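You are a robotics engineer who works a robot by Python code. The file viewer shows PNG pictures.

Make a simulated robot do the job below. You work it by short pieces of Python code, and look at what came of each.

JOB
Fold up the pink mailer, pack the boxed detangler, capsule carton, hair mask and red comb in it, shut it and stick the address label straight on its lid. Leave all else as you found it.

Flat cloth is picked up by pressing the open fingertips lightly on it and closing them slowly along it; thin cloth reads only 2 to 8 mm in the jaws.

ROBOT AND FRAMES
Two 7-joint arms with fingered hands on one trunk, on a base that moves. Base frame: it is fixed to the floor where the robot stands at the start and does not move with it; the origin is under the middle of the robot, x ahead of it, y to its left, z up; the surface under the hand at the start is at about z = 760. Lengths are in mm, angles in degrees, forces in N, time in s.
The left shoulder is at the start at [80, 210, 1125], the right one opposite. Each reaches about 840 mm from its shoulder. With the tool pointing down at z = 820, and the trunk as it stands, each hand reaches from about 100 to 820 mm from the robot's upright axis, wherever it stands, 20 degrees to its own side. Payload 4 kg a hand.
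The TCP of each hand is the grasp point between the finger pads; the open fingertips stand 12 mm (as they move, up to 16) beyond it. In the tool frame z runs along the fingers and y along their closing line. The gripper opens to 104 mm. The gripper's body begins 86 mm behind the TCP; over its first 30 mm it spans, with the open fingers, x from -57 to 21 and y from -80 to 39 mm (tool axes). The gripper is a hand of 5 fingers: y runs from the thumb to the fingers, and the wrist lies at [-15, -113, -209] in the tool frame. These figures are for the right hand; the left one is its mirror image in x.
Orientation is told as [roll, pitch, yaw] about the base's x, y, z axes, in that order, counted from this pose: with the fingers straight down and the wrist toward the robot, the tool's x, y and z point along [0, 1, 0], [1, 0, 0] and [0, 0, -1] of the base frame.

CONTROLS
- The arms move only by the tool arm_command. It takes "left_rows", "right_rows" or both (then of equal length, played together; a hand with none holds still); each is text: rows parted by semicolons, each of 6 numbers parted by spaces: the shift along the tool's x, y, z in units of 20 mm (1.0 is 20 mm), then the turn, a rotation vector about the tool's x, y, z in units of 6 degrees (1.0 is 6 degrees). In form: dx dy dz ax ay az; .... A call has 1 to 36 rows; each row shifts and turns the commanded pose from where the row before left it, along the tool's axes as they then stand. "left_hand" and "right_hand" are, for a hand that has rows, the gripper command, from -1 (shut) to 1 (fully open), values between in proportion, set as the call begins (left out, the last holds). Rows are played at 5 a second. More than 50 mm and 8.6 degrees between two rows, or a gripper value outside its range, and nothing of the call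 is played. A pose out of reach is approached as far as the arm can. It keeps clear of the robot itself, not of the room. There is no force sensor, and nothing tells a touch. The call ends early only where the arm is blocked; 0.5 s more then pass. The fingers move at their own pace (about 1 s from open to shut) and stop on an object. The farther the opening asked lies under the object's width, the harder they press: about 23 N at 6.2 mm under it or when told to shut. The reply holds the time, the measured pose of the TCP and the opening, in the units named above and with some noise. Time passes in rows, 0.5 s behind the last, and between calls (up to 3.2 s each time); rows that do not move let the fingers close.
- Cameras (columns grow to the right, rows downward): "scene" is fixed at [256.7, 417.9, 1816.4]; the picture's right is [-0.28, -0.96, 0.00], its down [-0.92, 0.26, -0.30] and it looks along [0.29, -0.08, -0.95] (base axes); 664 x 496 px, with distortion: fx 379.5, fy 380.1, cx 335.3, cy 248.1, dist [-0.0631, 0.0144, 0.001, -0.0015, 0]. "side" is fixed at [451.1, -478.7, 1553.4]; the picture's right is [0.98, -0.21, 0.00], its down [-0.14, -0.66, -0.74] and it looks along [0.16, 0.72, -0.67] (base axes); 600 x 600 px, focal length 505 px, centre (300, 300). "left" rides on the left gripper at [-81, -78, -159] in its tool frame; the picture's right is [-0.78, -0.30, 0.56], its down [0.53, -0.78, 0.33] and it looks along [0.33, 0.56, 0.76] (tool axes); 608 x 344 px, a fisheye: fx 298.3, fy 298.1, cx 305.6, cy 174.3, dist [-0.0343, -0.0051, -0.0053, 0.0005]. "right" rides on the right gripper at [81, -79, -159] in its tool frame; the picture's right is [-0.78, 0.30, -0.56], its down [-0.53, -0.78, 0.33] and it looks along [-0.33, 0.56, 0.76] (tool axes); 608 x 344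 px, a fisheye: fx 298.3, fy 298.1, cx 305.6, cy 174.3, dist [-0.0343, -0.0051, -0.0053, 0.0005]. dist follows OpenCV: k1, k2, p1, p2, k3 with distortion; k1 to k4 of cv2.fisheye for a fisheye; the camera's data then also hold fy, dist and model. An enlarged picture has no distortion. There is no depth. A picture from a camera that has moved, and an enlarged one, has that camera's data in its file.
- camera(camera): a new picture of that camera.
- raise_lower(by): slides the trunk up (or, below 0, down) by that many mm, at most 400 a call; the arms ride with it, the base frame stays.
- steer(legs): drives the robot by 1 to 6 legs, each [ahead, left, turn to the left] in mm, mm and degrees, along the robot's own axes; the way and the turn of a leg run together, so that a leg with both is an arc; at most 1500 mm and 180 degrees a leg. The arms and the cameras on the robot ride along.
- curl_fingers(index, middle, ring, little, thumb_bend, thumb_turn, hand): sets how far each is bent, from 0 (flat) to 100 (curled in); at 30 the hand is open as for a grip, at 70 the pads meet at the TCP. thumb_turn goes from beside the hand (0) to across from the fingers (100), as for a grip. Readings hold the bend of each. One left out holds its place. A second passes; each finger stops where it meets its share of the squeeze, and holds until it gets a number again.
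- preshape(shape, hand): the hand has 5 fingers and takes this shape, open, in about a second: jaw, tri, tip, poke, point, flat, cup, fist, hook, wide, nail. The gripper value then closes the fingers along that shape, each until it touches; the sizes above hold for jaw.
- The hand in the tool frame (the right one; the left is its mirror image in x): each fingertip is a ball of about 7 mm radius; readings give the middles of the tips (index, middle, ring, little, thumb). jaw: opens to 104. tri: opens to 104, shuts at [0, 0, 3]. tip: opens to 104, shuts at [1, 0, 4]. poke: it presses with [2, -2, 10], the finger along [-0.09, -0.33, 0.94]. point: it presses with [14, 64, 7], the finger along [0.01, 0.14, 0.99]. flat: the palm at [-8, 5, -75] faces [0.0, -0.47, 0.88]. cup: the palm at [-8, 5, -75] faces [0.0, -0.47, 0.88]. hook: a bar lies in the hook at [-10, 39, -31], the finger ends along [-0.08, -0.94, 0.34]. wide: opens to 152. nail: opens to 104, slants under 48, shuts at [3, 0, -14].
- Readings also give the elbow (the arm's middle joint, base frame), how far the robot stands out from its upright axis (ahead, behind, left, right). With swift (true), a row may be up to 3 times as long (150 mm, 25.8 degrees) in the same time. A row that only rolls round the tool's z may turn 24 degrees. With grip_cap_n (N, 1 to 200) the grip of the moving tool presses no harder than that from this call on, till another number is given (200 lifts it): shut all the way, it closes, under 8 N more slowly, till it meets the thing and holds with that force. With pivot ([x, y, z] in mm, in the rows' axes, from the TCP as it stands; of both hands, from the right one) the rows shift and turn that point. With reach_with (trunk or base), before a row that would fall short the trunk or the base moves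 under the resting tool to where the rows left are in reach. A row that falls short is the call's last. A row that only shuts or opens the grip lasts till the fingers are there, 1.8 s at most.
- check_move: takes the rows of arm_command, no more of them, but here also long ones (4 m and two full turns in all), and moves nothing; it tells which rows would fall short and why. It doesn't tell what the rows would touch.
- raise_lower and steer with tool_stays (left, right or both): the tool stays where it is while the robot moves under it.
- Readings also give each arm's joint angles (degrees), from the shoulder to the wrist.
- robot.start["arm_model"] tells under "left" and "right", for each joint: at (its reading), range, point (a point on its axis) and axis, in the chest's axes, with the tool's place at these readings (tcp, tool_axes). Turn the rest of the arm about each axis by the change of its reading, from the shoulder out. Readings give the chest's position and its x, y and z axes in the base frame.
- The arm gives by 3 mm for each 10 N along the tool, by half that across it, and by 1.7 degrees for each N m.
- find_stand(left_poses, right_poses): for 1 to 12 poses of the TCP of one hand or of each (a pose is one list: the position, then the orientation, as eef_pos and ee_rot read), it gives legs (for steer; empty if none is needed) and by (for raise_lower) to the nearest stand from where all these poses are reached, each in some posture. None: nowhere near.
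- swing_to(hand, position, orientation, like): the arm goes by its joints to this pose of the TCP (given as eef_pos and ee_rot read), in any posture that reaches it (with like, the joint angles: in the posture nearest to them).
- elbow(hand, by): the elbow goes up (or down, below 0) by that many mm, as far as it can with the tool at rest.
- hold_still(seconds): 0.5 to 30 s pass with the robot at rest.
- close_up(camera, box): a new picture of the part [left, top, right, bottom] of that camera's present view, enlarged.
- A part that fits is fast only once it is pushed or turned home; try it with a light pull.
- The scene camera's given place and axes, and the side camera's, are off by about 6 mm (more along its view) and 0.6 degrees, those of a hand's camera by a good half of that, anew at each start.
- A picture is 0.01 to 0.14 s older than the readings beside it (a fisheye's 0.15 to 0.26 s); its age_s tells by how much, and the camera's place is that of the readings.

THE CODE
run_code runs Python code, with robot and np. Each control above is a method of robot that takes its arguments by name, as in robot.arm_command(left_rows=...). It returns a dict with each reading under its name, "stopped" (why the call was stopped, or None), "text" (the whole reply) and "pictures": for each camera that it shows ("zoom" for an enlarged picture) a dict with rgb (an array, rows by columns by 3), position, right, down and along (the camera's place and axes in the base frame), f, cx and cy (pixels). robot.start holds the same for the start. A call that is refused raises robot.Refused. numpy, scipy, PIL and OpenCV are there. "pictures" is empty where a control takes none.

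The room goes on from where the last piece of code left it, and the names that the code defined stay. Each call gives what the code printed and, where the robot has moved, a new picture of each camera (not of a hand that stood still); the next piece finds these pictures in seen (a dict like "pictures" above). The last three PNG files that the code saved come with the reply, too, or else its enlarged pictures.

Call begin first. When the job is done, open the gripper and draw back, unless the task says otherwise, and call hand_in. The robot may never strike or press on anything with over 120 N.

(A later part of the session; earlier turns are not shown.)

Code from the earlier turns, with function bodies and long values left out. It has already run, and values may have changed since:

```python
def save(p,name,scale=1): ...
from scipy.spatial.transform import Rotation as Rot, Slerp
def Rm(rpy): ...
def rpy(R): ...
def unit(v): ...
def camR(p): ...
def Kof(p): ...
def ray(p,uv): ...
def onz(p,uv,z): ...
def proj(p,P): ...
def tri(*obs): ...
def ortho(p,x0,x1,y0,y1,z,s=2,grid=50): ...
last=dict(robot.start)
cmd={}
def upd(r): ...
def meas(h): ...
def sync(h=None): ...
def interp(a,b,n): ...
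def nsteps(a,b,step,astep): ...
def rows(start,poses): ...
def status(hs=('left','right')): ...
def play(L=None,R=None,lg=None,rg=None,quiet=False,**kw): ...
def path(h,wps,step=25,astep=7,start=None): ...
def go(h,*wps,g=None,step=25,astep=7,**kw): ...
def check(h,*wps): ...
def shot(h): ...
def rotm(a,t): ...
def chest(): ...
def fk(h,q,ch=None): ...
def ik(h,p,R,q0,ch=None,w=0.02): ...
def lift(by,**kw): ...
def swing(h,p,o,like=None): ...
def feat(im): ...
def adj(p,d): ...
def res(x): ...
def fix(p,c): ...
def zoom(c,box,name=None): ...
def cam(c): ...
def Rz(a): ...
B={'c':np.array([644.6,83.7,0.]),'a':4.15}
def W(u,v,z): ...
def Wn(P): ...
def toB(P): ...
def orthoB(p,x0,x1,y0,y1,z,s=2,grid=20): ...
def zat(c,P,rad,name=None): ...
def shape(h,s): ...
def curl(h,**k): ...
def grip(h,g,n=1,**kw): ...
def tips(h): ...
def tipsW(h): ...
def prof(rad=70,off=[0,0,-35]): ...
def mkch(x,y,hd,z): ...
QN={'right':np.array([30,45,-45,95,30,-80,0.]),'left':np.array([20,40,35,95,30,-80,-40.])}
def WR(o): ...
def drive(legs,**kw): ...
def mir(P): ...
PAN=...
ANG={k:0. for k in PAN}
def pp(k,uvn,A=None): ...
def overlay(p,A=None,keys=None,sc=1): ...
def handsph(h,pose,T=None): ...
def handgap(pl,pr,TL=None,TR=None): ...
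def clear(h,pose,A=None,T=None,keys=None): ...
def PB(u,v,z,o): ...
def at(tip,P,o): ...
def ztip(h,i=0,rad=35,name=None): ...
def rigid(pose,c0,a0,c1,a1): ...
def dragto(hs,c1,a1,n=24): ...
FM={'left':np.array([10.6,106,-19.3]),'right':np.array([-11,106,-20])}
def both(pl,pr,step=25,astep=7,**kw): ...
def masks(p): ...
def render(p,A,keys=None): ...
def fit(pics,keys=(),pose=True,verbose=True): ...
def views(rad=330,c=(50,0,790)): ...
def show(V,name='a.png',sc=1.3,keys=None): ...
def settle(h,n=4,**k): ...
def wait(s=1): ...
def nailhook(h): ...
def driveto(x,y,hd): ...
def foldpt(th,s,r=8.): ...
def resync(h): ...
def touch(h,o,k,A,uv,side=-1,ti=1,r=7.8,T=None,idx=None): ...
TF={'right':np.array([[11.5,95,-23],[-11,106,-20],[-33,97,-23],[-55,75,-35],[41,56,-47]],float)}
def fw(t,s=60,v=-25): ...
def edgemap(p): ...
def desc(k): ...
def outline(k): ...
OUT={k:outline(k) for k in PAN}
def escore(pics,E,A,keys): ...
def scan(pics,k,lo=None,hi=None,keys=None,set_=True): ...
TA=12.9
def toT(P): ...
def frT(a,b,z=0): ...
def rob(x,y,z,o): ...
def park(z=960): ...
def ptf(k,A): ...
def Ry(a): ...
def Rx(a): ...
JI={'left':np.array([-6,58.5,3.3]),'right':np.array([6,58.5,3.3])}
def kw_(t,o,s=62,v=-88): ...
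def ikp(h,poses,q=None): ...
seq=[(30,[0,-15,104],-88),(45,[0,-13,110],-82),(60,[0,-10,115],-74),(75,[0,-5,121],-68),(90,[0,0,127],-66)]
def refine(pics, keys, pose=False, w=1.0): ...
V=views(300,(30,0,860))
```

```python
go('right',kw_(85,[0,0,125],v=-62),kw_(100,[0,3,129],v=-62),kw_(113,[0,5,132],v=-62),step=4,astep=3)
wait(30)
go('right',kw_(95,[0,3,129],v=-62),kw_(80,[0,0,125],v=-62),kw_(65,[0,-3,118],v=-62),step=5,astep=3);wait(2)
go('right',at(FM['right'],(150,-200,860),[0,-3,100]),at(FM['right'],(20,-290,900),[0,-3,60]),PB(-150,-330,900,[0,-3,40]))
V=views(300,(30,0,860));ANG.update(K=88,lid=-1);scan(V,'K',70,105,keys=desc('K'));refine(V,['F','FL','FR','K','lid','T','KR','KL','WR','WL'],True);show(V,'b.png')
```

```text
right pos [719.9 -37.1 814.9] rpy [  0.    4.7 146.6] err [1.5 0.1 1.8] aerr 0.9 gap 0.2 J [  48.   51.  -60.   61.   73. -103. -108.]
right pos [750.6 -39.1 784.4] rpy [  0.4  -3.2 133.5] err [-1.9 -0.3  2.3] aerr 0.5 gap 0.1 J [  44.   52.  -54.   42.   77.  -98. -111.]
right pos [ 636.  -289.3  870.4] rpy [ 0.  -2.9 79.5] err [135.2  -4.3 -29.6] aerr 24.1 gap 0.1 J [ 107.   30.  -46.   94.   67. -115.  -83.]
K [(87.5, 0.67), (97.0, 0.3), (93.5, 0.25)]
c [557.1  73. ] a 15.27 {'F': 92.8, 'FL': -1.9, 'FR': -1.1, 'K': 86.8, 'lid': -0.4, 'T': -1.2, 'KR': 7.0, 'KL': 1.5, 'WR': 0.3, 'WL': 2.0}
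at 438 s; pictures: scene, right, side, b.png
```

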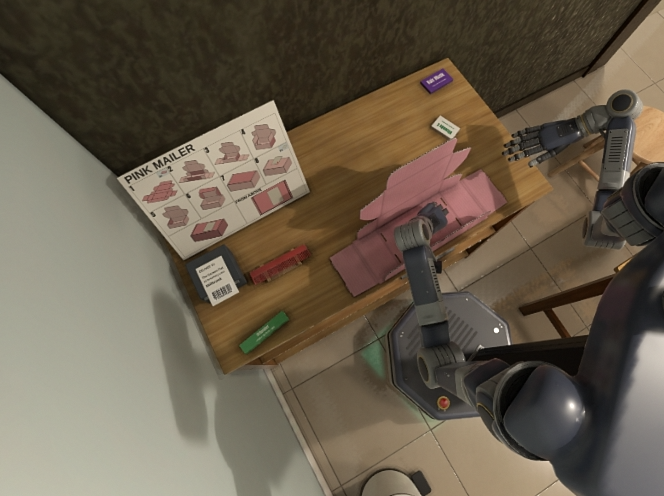

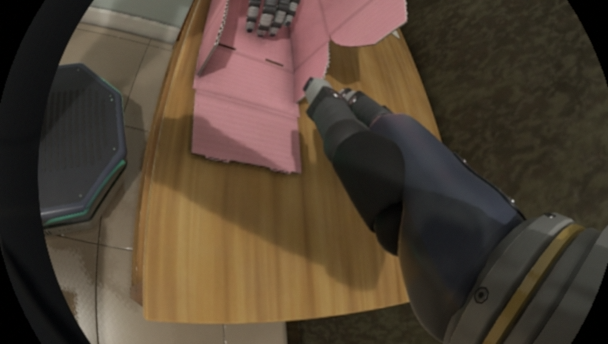

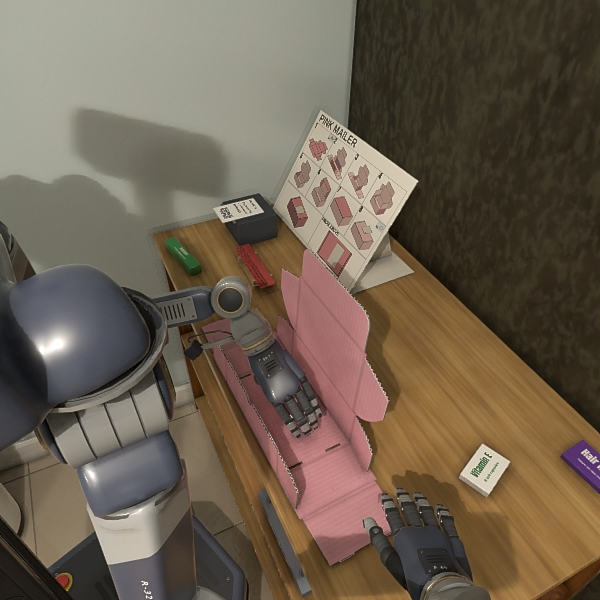

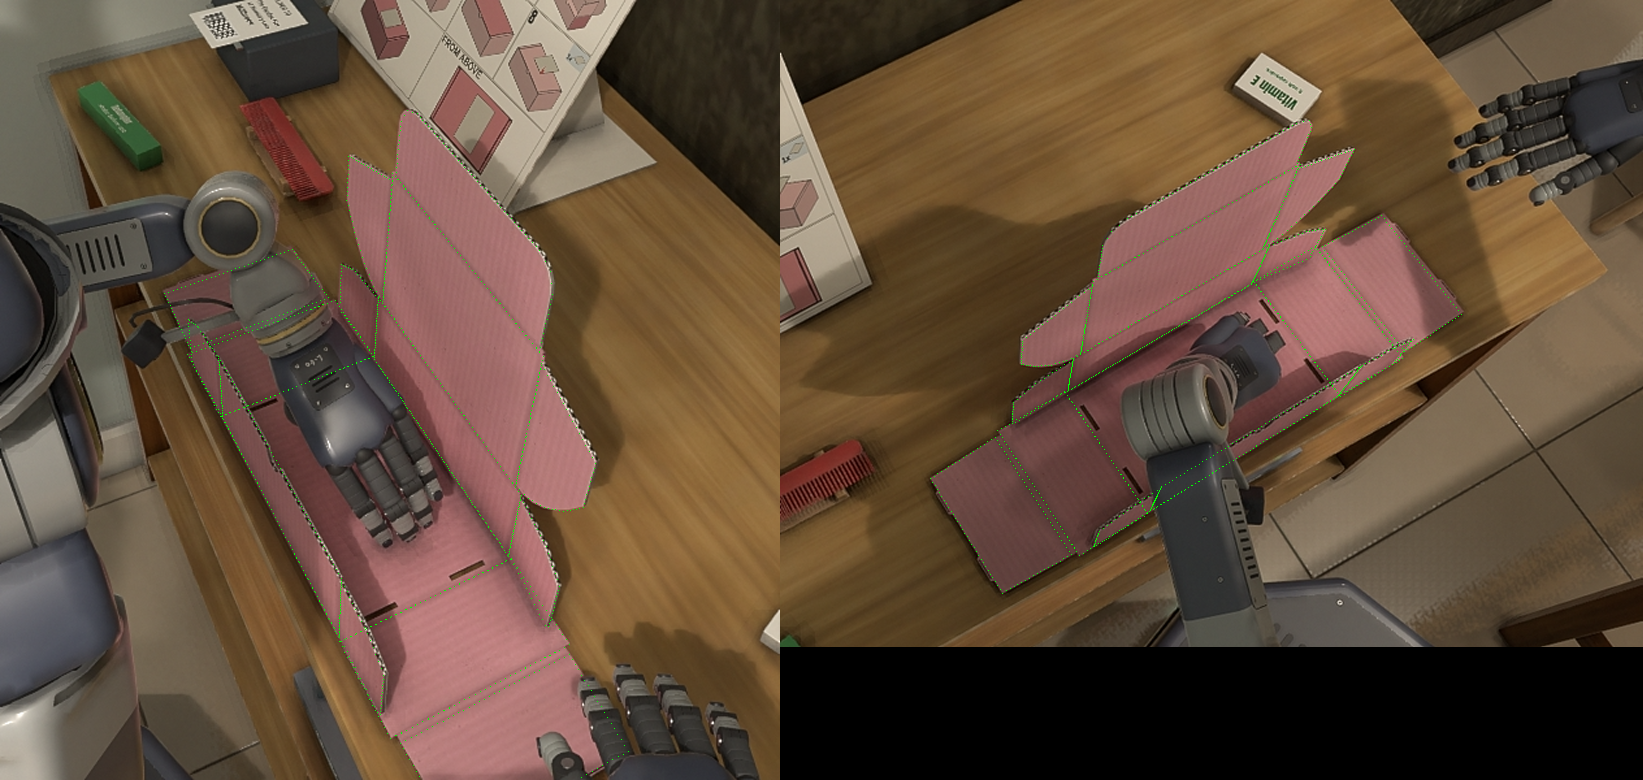

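```python
_play=play
def play(L=None,R=None,**kw):
    r=_play(L=L,R=R,**kw)
    for h,P in(('left',L),('right',R)):
        if P:
            p,Q=meas(h);e=np.linalg.norm(p-cmd[h][0]);a=np.degrees(Rot.from_matrix(Q@cmd[h][1].T).magnitude())
            if e>14 or a>4.5: print(r['text'][:300]);sync(h);raise RuntimeError('%s short %.0f mm %.1f deg'%(h,e,a))
    return r
sync('right')
_bs=np.radians(np.linspace(-5,110,116))
def chain(k,t,Ls):
    v=Ls[0]+Ls[1]*np.exp(1j*_bs)+Ls[2]*np.exp(1.8j*_bs);d=(t[1]-k[1])+1j*(t[2]-k[2]);i=np.argmin(abs(abs(v)-abs(d)));rot=d/v[i]
    pts=[0,Ls[0]*rot,(Ls[0]+Ls[1]*np.exp(1j*_bs[i]))*rot,d];fr=np.cumsum([0]+list(Ls))/sum(Ls)
    return [np.array([k[0]+(t[0]-k[0])*f,k[1]+np.real(p),k[2]+np.imag(p)]) for p,f in zip(pts,fr)]
def handsph(h,pose,T=None):
    s=1 if h=='right' else -1;T=tips(h)*[s,1,1] if T is None else np.array(T,float)*[s,1,1];o=[]
    def seg(a,b,r,n): o.extend([(*x,r) for x in np.linspace(a,b,n)])
    seg((-15,-62,-142),(-15,-113,-209),42,4);seg((-15,-45,-122),(-15,-45,-122),31,1)      #0-4 wrist
    for x in(6,-15,-39):seg((x,-30,-112),(x,20,-86),17,5)                                  #5-19 palm
    seg((84,-86,-172),(84,-86,-172),26,1);seg((20,-70,-150),(81,-84,-170),9,4)             #20-24 camera
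    for i,(k,Ls) in enumerate((((11,28,-81),(47,26,16)),((-9,32,-83),(51,29,16)),((-28,28,-84),(48,27,16)),((-46,20,-86),(39,22,15)))):
        c=chain(np.array(k,float),T[i],Ls);seg(c[0],c[1],9,4);seg(c[1],c[2],8.5,3);seg(c[2]*.5+c[3]*.5,c[3],7,2)   #25-60 fingers
    k=np.array((8,-32,-94.));d=T[4]-k;L=np.linalg.norm(d);nn=unit(np.array([.3,-1,.5])-unit(d)*(unit(d)@[.3,-1,.5]));bow=np.sqrt(max(0,51**2-(L/2)**2))*.75
    m1=k+d*.42+nn*bow*.8;m2=k+d*.8+nn*bow*.8;seg(k,m1,14,4);seg(m1,m2,10,3);seg(m2*.5+T[4]*.5,T[4],8,2)  #61-69 thumb
    o=np.array(o);o[:,0]*=s;return pose[0]+o[:,:3]@pose[1].T,o[:,3]
go('right',(cmd['right'][0]+[-10,20,60],WR([0,-20,60])))
shape('right','point');wait(2);print(tips('right'))
TP={'right':tips('right')};TP['left']=TP['right']*[-1,1,1]
TJ={'right':np.array([[6,58.5,3.3],[-11,59,4],[-28,60,0],[-43,57,-19],[0,-59,2.5]])};TJ['left']=TJ['right']*[-1,1,1]
def earpose(h,k,psi,o,s=52,z=26):
    sg=1 if k[1]=='L' else -1;fu=-1 if k[0]=='F' else 1
    return touch(h,o,k,dict(ANG,**{k:psi}),(fu*(72.5+z),sg*(113+s)),ti=0,T=TP[h])
for k,seq in(('FR',[(-12,50),(20,50),(45,55),(70,60),(95,65),(116,70)]),('KR',[(-12,100),(20,100),(45,95),(70,85),(95,75),(116,65)])):
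    for psi,y in seq:
        w=earpose('right',k,psi,[0,-15,y]);print(k,psi,clear('right',w,dict(ANG,**{k:psi}),T=TP['right']),round(handgap(cmd['left'],w,TR=TP['right'])))
```

```text
right pos [ 637.1 -287.2  874.2] rpy [ 0.1 -3.4 79.1] err [ 11.1 -17.9 -56.2] aerr 17.0 gap 0.1 J [ 107.   30.  -46.   94.   67. -115.  -82.]
time_s: 440.6
left_eef_pos: [556.1, 66.6, 773.5]
left_ee_rot: [15.0, -1.2, -74.2]
left_finger_gap: 95.0
left_shape: jaw
left_bend: [35.0, 30.0, 30.0, 30.0, 35.0, 97.0]
left_fingertips: [[-6.2, 52.3, 3.3], [11.5, 60.0, 3.8], [25.9, 60.1, -0.5], [43.4, 56.8, -18.7], [-1.5, -60.1, 1.4]]
left_joint angl
Traceback (most recent call last):
  File "code52", line 27, in <module>
    go('right',(cmd['right'][0]+[-10,20,60],WR([0,-20,60])))
    ~~^^^^^^^^^^^^^^^^^^^^^^^^^^^^^^^^^^^^^^^^^^^^^^^^^^^^^^
  File "code6", line 57, in go
    return play(L=P,lg=g,**kw) if h=='left' else play(R=P,rg=g,**kw)
                                                 ~~~~^^^^^^^^^^^^^^^
  File "code52", line 8, in play
    if e>14 or a>4.5: print(r['text'][:300]);sync(h);raise RuntimeError('%s short %.0f mm %.1f deg'%(h,e,a))
                                                     ^^^^^^^^^^^^^^^^^^^^^^^^^^^^^^^^^^^^^^^^^^^^^^^^^^^^^^^
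RuntimeError: right short 60 mm 17.0 deg
at 441 s; pictures: scene, side
```

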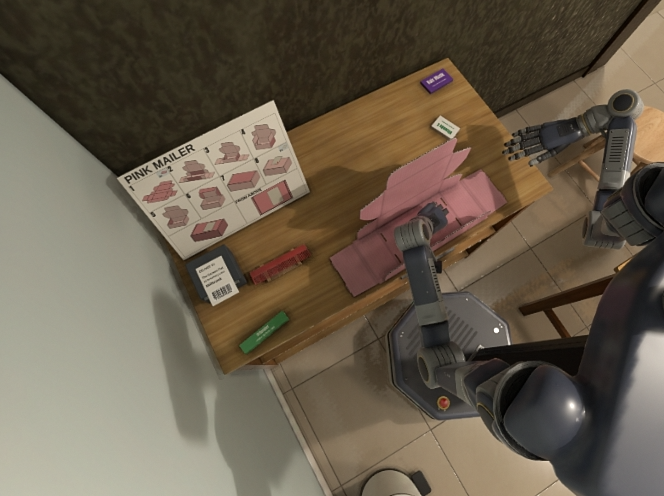

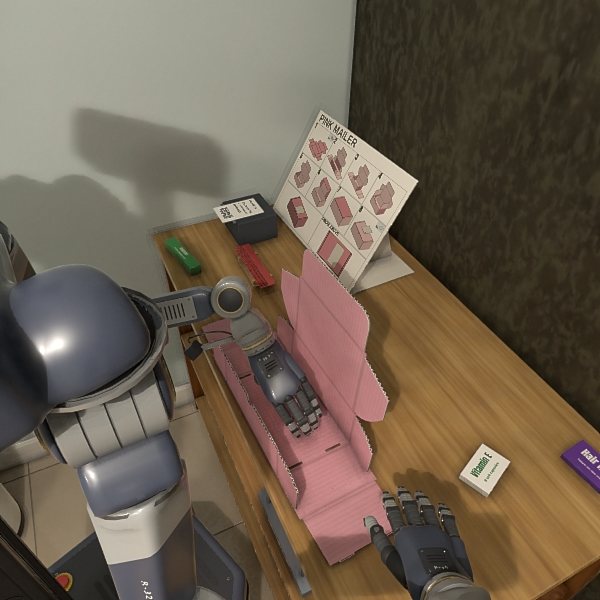

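```python
go('left',(cmd['left'][0]+[0,0,30],None),step=8)
lift(50)
go('left',(cmd['left'][0]+Rz(15)@[-10,0,60],None),(W(-150,150,950),WR([0,-10,-50])))
swing('right',*PB(-20,-290,930,[0,-25,50]),like=[80,25,-45,100,55,-80,-60])
sc=cam('right');save(zoom('scene',[560,180,664,330]),'a.png')
print(toT(B['c']))
driveto(*frT(-360,435)[:2],TA+1)
shape('right','point');wait(2);print(tips('right'))
TP={'right':tips('right')};TP['left']=TP['right']*[-1,1,1]
TJ={'right':np.array([[6,58.5,3.3],[-11,59,4],[-28,60,0],[-43,57,-19],[0,-59,2.5]])};TJ['left']=TJ['right']*[-1,1,1]
def earpose(h,k,psi,o,s=52,z=26):
    sg=1 if k[1]=='L' else -1;fu=-1 if k[0]=='F' else 1
    return touch(h,o,k,dict(ANG,**{k:psi}),(fu*(72.5+z),sg*(113+s)),ti=0,T=TP[h])
hold=at(JI['left'],(-12,-40,766),Ry(-5)@Rm([0,0,-90]))
for k,seq in(('FR',[(-12,50),(20,50),(45,55),(70,60),(95,65),(116,70)]),('KR',[(-12,100),(20,100),(45,95),(70,85),(95,75),(116,65)])):
    for psi,y in seq:
        w=earpose('right',k,psi,[0,-15,y]);print(k,psi,clear('right',w,dict(ANG,**{k:psi}),T=TP['right']),round(handgap(hold,w,TR=TP['right'])),end='');ikp('right',[w],QN['right'])
```

```text
left pos [554.2  68.4 798.1] rpy [ 14.9   0.  -74.3] err [-0.7 -0.1  0.4] aerr 0.2 gap 97.0 J [-22.  19. -15.  85.  36. -78. -75.]
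None [171.7, -52.0, 1254.0]
left pos [370.3 177.2 947.8] rpy [  0.  -10.4 -34.4] err [-2.6 -1.  -2.2] aerr 0.5 gap 97.0 J [ -2. -12.   7. 132.  46. -98. -56.]
right pos [ 613.9 -210.9  929.9] rpy [  0.1 -25.1  65.2] err [-0.3  1.1 -0.1] aerr 0.1 gap 0.1 J [ 108.    6.  -30.  104.   71. -115.  -81.]
[ 85.6 440.6   0. ]
None [127.4, -33.8, 14.5] [380.0, 270.0, 277.0, 550.0]
[[ 14.1  62.6  -0.3]
 [ -9.8  -6.7 -57.2]
 [-25.3 -10.2 -61.5]
 [-36.7  -9.9 -66.8]
 [ 17.8  30.8 -27.3]]
FR -12 {'table': 20.7, 'FR': (0.0, 33)} 134   [ 50. -12.  -5.  94.  50. -89. -99.] 0.0
FR 20 {'table': 19.2, 'FR': (0.0, 33)} 120   [ 51.  -8. -11.  90.  51. -87. -96.] 0.0
FR 45 {'table': 18.2, 'FR': (0.0, 33)} 103   [ 53.  -2. -19.  85.  51. -86. -95.] 0.0
FR 70 {'table': 17.5, 'FR': (0.0, 33)} 82   [ 53.   3. -26.  81.  54. -85. -94.] 0.0
FR 95 {'table': 17.2, 'FR': (-0.0, 33)} 59   [ 52.   7. -32.  78.  56. -83. -93.] 0.0
FR 116 {'table': 17.3, 'FR': (-0.0, 33)} 42   [ 50.   9. -35.  76.  57. -83. -93.] 0.0
KR -12 {'table': 18.7, 'KR': (-2.4, 30)} 123   [  18.   59.  -16.    4.   60.  -86. -129.] 24.2
KR 20 {'table': 20.3, 'KR': (-0.0, 33)} 115   [  19.   58.  -17.    4.   60.  -90. -130.] 10.2
KR 45 {'table': 21.5, 'KR': (0.0, 33)} 101   [  25.   48.  -24.   22.   66.  -92. -120.] 0.1
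KR 70 {'table': 22.3, 'KR': (0.0, 33)} 81   [  36.   34.  -32.   46.   69.  -88. -106.] 0.0
KR 95 {'table': 22.7, 'KR': (0.0, 33)} 58   [ 43.  23. -36.  62.  66. -82. -95.] 0.0
KR 116 {'table': 22.6, 'KR': (0.0, 33)} 41   [ 47.  14. -37.  72.  61. -76. -87.] 0.0
at 455 s; pictures: scene, right, left, side, a.png
```

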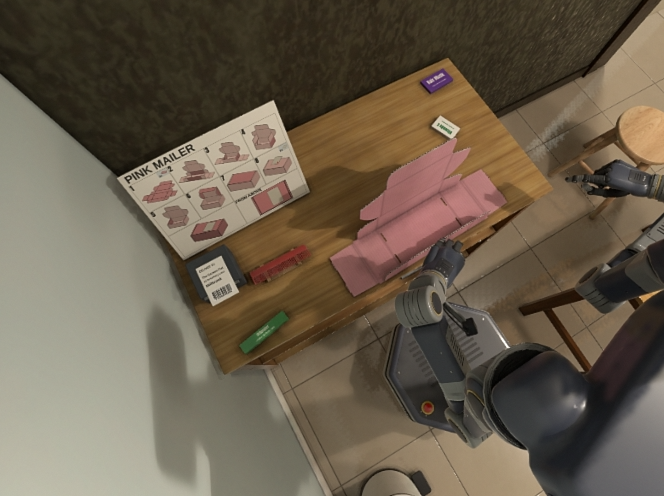

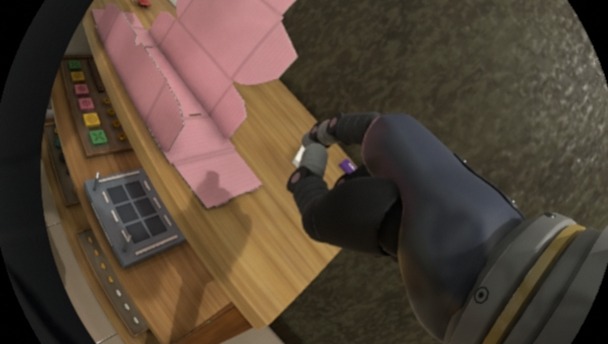

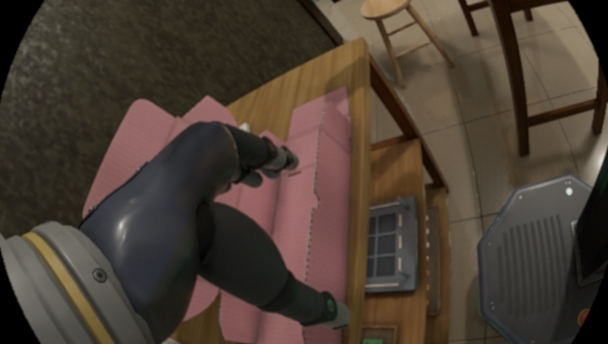

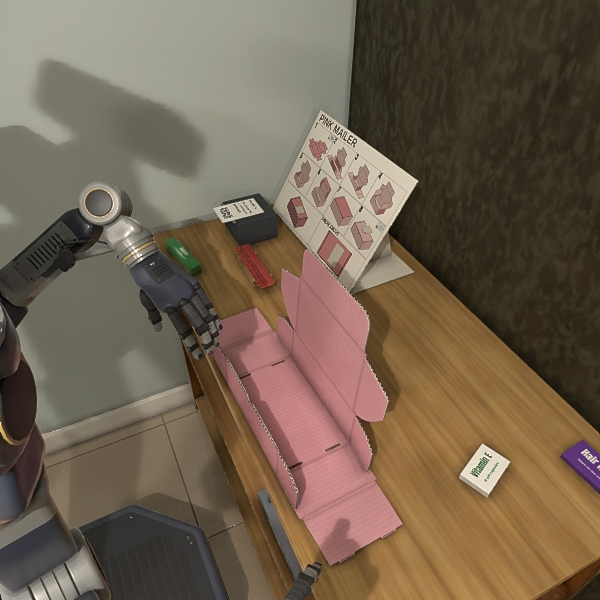

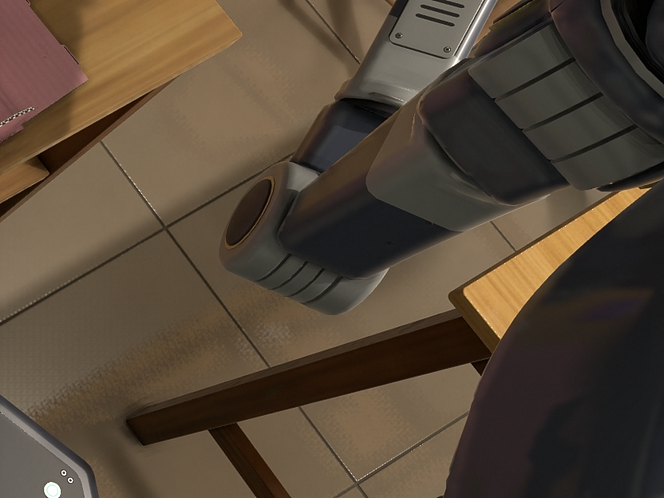

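```python
oP=Ry(14)@Rm([0,0,-93]);
w=at(JI['left'],(-64,-58,772),oP);print(clear('left',w,T=TJ['left']),toB(w[0]+TJ['left']@w[1].T))
go('left',at(JI['left'],(-120,-20,930),oP));resync('left')
go('left',at(JI['left'],(-45,-58,900),oP),at(JI['left'],(-45,-58,800),oP),(*at(JI['left'],(-50,-58,772.5),oP),8),(*at(JI['left'],(-64,-58,772.5),oP),4))
dragto(['left'],frT(37,432)[:2],TA,16)
go('left',at(JI['left'],(-45,-58,776),oP),step=6)
V=views(300,(30,0,860));refine(V,['F','K','lid'],True);show(V,'b.png');print(toT(B['c']))
```

```text
{'table': 0.0, 'base': (-1.6, 51), 'F': (0.1, 33)} [[-64.  -58.  772. ]
 [-47.7 -59.4 767.2]
 [-30.3 -61.3 767. ]
 [-11.  -59.1 781.8]
 [-52.   59.  769.8]]
left pos [442.6  80.9 929.2] rpy [-14.1  -0.5 -77.7] err [ 2.1  0.2 -1.8] aerr 0.3 gap 97.0 J [  -4.   19.   -9.  100.   48. -115.  -52.]
left pos [440.1  81.2 931.6] rpy [-14.   -0.7 -77.4] err [-0.4  0.5  0.6] aerr 0.2 gap 97.0 J [  -4.   19.   -9.  101.   48. -116.  -52.]
left pos [507.6  58.3 776.7] rpy [-13.5  -1.4 -77.3] err [ 3.  -0.5  3.2] aerr 0.9 gap 97.0 J [ -5.  22. -14.  66.  46. -88. -71.]
left pos [460.5  42.4 776.4] rpy [-13.6  -1.4 -79.5] err [1.9 0.7 2.9] aerr 0.9 gap 96.7 J [ -6.  14. -15.  76.  44. -89. -70.]
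left pos [476.8  45.7 776. ] rpy [-13.8  -0.7 -79.8] err [-0.3 -0.3 -1. ] aerr 0.3 gap 97.2 J [ -6.  17. -15.  72.  44. -89. -70.]
c [520.6  56.4] a 10.65 {'F': 101.5, 'K': 82.3, 'lid': -0.4}
[ 46.4 432.6   0. ]
at 469 s; pictures: scene, left, side, b.png
```

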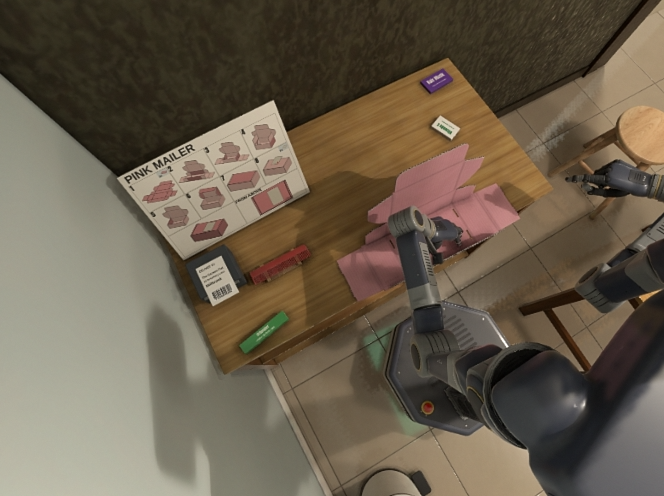

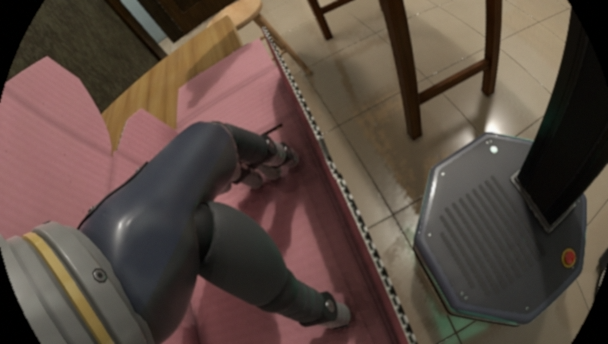

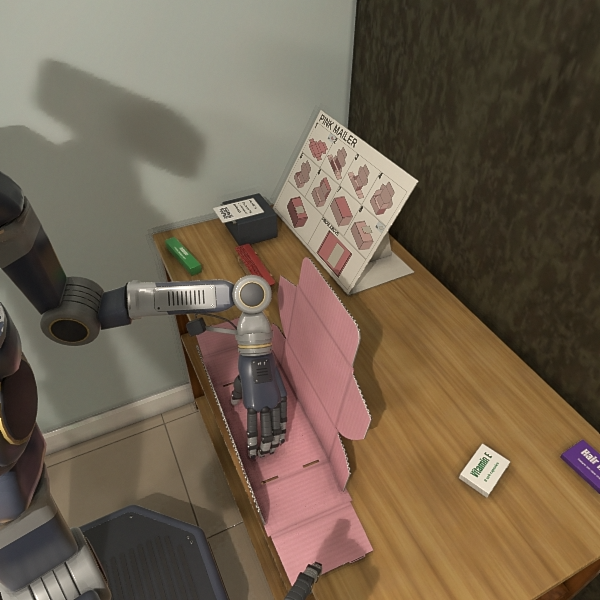

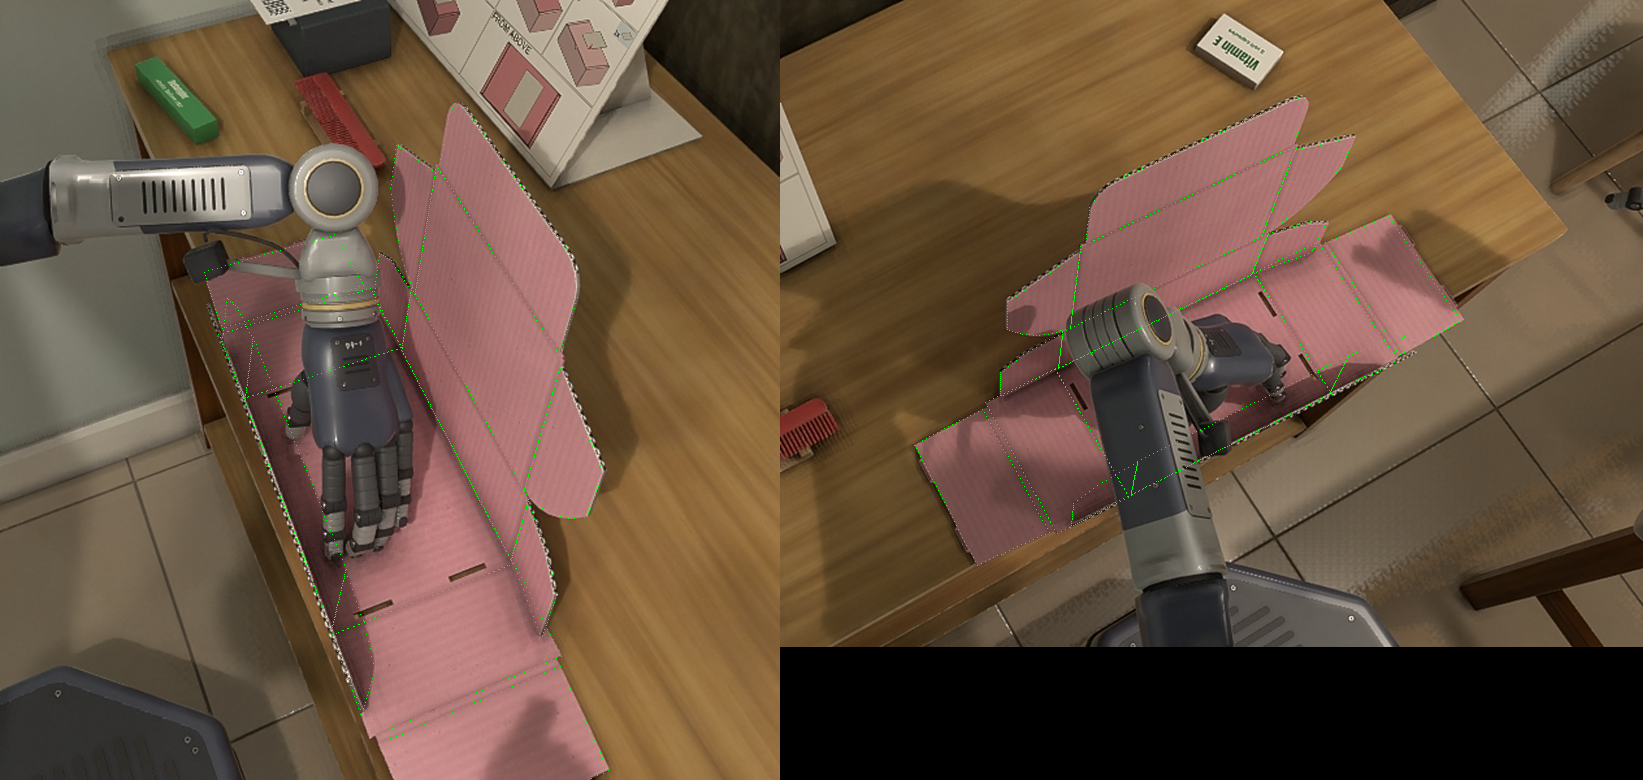

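```python
go('left',at(JI['left'],(-30,-58,800),Ry(5)@Rm([0,0,-90])),at(JI['left'],(-30,-30,900),Ry(0)@Rm([0,-10,-80])),PB(-120,200,920,[0,-20,-50]))
V=views(300,(30,0,860));scan(V,'F',50,110,keys=desc('F'));scan(V,'K',70,105,keys=desc('K'));refine(V,['F','FL','FR','K','lid'],True);show(V,'b.png');print(toT(B['c']))
```

```text
left pos [365.2 232.  921.5] rpy [ -0.1 -19.9 -39.3] err [-0.5  1.2  1.5] aerr 0.1 gap 97.6 J [  26.  -15.   19.  122.   65. -104.  -78.]
F [(84.5, 0.9), (101.5, 0.64)]
K [(82.0, 0.65), (100.5, 0.24), (92.0, 0.23)]
c [520.6  56.4] a 10.65 {'F': 83.7, 'FL': 1.9, 'FR': 0.8, 'K': 82.8, 'lid': -1.1}
[ 46.4 432.6   0. ]
at 475 s; pictures: scene, left, side, b.png
```

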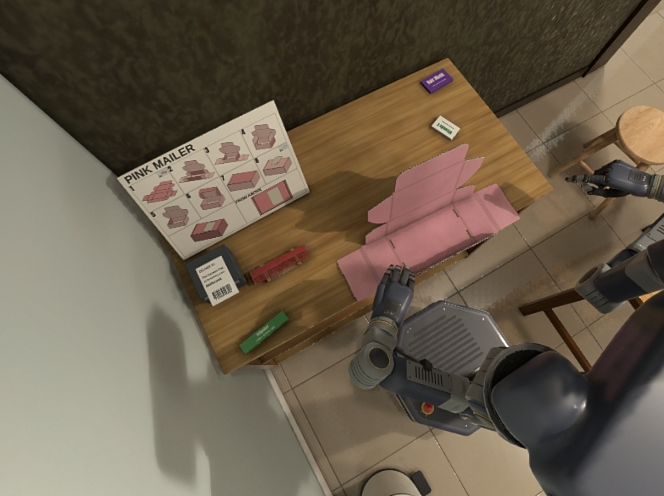

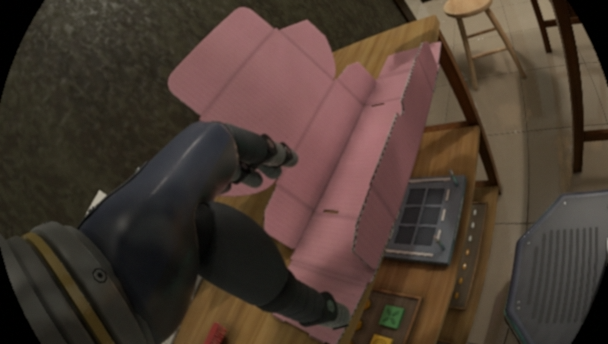

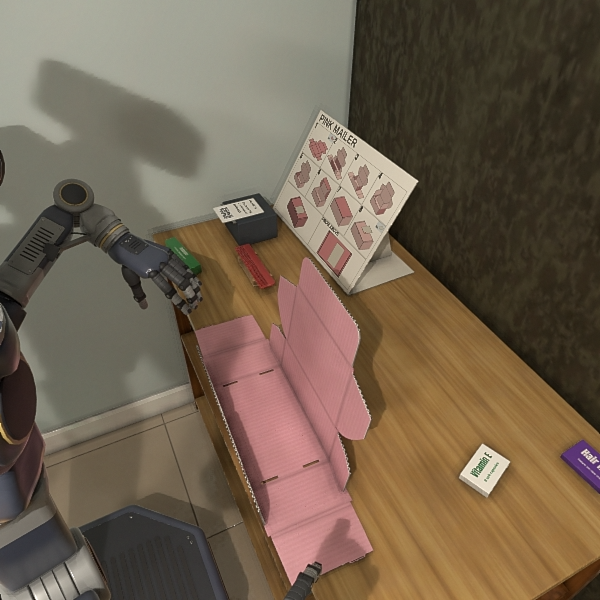

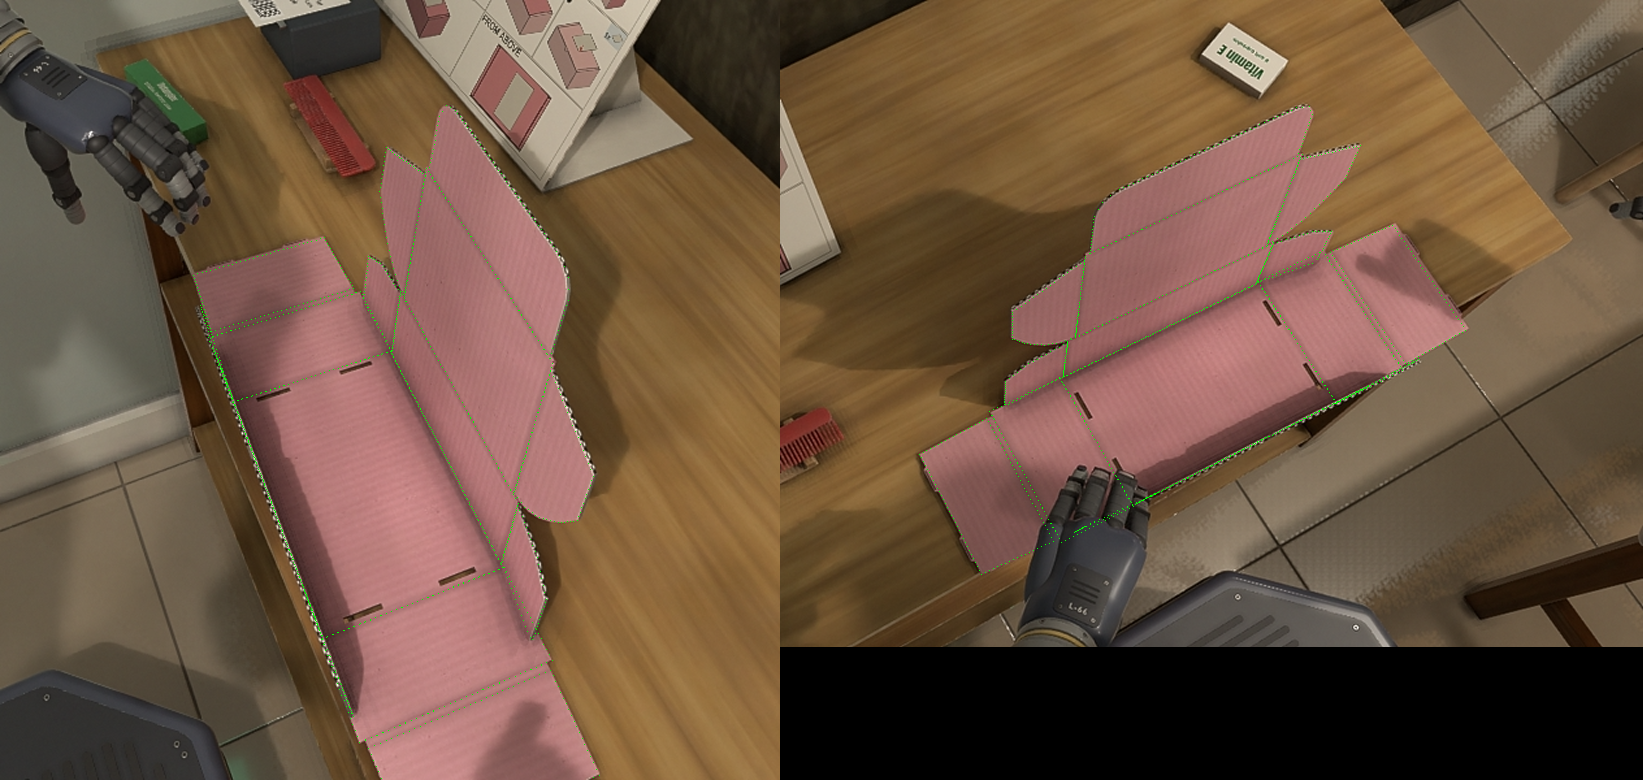

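```python
oH=Ry(-15)@Rm([0,0,-90])
hold=at(JI['left'],(-8,-58,764.5),oH)
def kp(t,o,s=64,v=-88): return touch('right',o,'K',dict(ANG,K=t),(72.5+s,v),T=TP['right'],ti=0)
seq=[(65,[0,0,112]),(85,[0,0,115]),(100,[0,2,120]),(117,[0,5,125])]
for t,o in seq:
    A=dict(ANG,K=t);w=kp(t,o);print(t,clear('right',w,A,T=TP['right']),clear('left',hold,A,T=TJ['left']),round(handgap(hold,w,TL=TJ['left'],TR=TP['right'])));ikp('right',[w],QN['right'])
print(last['chest position'])
```

```text
65 {'table': 48.5, 'K': (-6.6, 31), 'lid': (-7.9, 30), 'KR': (8.8, 69), 'WR': (-14.9, 5)} {'table': -2.5, 'base': (-4.1, 33)} 67
   [  17.   51.  -36.   34.   63.  -92. -108.] 0.0
85 {'table': 56.9, 'K': (-1.1, 31), 'lid': (-1.5, 31), 'WR': (2.1, 27)} {'table': -2.5, 'base': (-4.1, 33)} 52
   [  20.   49.  -39.   42.   64.  -95. -106.] 0.0
100 {'table': 58.2, 'K': (0.0, 33), 'lid': (2.5, 31), 'WR': (10.5, 31)} {'table': -2.5, 'base': (-4.1, 33)} 40
   [  20.   48.  -42.   46.   63.  -97. -107.] 0.0
117 {'table': 54.4, 'K': (-0.0, 33), 'lid': (5.7, 32)} {'table': -2.5, 'base': (-4.1, 33), 'K': (1.0, 55), 'lid': (-29.4, 2), 'T': (-29.9, 2), 'WL': (-24.1, 2)} 28
   [  22.   46.  -47.   52.   62.  -98. -106.] 0.0
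[126.7, -32.6, 1254.8]
at 475 s; pictures: none, as the robot has not moved
```

```python
def vet(h,wps,T=None,A=None,start=None,ignore=('base',),chk=True,step=25):
    P=path(h,wps,step=step,start=start);worst={}
    for i,w in enumerate(P):
        for k,v in clear(h,w,A,T=T).items():
            d=v if k=='table' else v[0]
            if k not in ignore and (k not in worst or d<worst[k][0]):worst[k]=(d,i,None if k=='table' else v[1])
    o='left' if h=='right' else 'right'
    hg=min(handgap(*((w,cmd[o]) if h=='left' else (cmd[o],w))) for w in P)
    print(h,len(P),'rows',worst,'hands',round(hg))
    if chk and start is None: print(robot.check_move(**{h+'_rows':rows(cmd[h],P[::max(1,int(np.ceil(len(P)/35)))]+[P[-1]])})['text'].split('\n')[0])
wl=[at(JI['left'],(-20,-30,900),Ry(-10)@Rm([0,0,-85])),at(JI['left'],(-8,-58,860),oH),at(JI['left'],(-8,-58,780),oH)]
vet('left',wl);go('left',*wl);go('left',hold,step=4)
wr=[at(TP['right'][0],(20,-270,880),[0,-10,70]),at(TP['right'][0],(115,-220,835),[0,0,95]),at(TP['right'][0],(120,-120,825),[0,0,115]),kp(70,[0,0,120])]
vet('right',wr)
```

```text
left 15 rows {'table': (12.9, 14, None)} hands 263
every row is in reach
left pos [518.6  57.  785. ] rpy [ 15.    0.1 -79.1] err [1.1 0.7 0.3] aerr 0.3 gap 97.6 J [ -6.   6. -15.  88.  34. -70. -82.]
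left pos [517.7  55.1 771.6] rpy [ 15.   -0.3 -79.2] err [ 0.2 -1.2  2.4] aerr 0.3 gap 97.6 J [ -6.   5. -15.  85.  35. -68. -84.]
right 19 rows {'table': (51.3, 18, None)} hands 63
every row is in reach
at 482 s; pictures: scene, left, side
```

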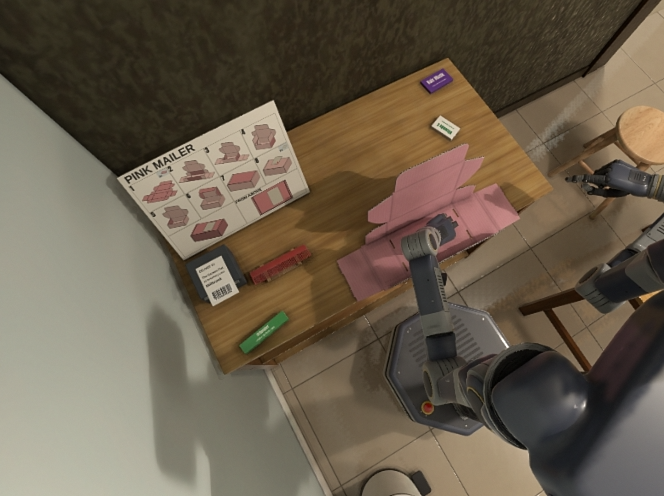

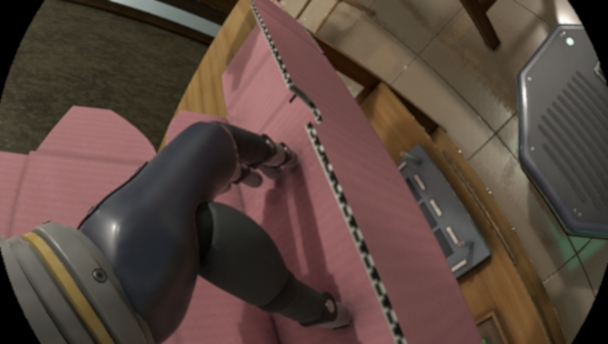

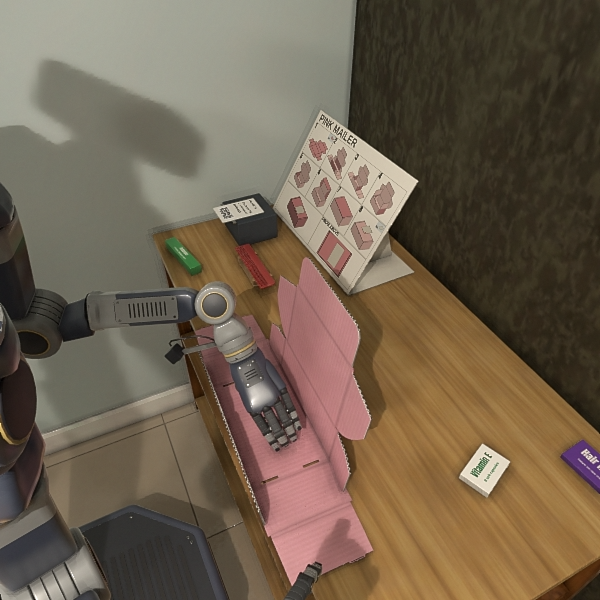

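```python
go('left',(cmd['left'][0]-[0,0,3],None))
go('right',*wr[:1]);resync('right');go('right',*wr[1:],step=20)
go('right',kp(85,[0,0,120]),kp(100,[0,2,123]),kp(117,[0,5,127]),step=4,astep=3)
V=views(300,(30,0,860));ANG.update(K=115,lid=-12);refine(V,['K','lid','T'],True);show(V,'a.png')
wait(25)
go('right',kp(100,[0,2,123]),kp(85,[0,0,120]),kp(70,[0,0,120]),step=4,astep=3);wait(2)
V=views(300,(30,0,860));ANG.update(K=90,lid=-2);scan(V,'K',70,105,keys=['KL','KR','K']);scan(V,'lid',-25,15,keys=desc('lid'));refine(V,['K','lid','T','KR'],True);show(V,'b.png')
```

```text
left pos [518.   54.8 771.5] rpy [ 15.1  -0.3 -79.2] err [ 0.5 -1.5  5.3] aerr 0.4 gap 93.4 J [ -6.   6. -15.  85.  35. -68. -84.]
right pos [ 592.1 -266.9  869. ] rpy [  0.1 -10.2  80.7] err [-2.   1.4  0.2] aerr 0.2 gap 0.1 J [  76.   28.  -45.   80.   68. -103.  -88.]
right pos [ 594.9 -268.8  869.2] rpy [ -0.1 -10.2  80.6] err [ 0.8 -0.5  0.4] aerr 0.2 gap 0.1 J [  75.   28.  -43.   80.   67. -103.  -88.]
right pos [688.6 -48.  816.7] rpy [ -0.1  -0.3 130.8] err [ 0.3  1.6 -1.3] aerr 0.3 gap 0.1 J [  15.   57.  -48.   27.   74.  -92. -115.]
right pos [645.7 -51.4 830. ] rpy [ -0.4   4.8 137. ] err [3.7 1.  3.5] aerr 0.8 gap 96.0 J [  23.   49.  -53.   52.   68.  -96. -106.]
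c [519.9  57.3] a 10.65 {'K': 125.8, 'lid': -25.1, 'T': 4.9}
right pos [688.1 -49.  817.8] rpy [  0.3   0.  131. ] err [ 0.5 -0.3 -0.2] aerr 0.5 gap 0.2 J [  15.   57.  -47.   27.   73.  -92. -115.]
K [(87.5, 0.5), (99.5, 0.47)]
lid [(-3.5, 0.5), (13.0, 0.23), (-17.0, 0.23)]
c [518.4  56.9] a 9.82 {'K': 87.5, 'lid': -3.1, 'T': 1.5, 'KR': 7.0}
at 527 s; pictures: scene, right, left, side, a.png, b.png
```

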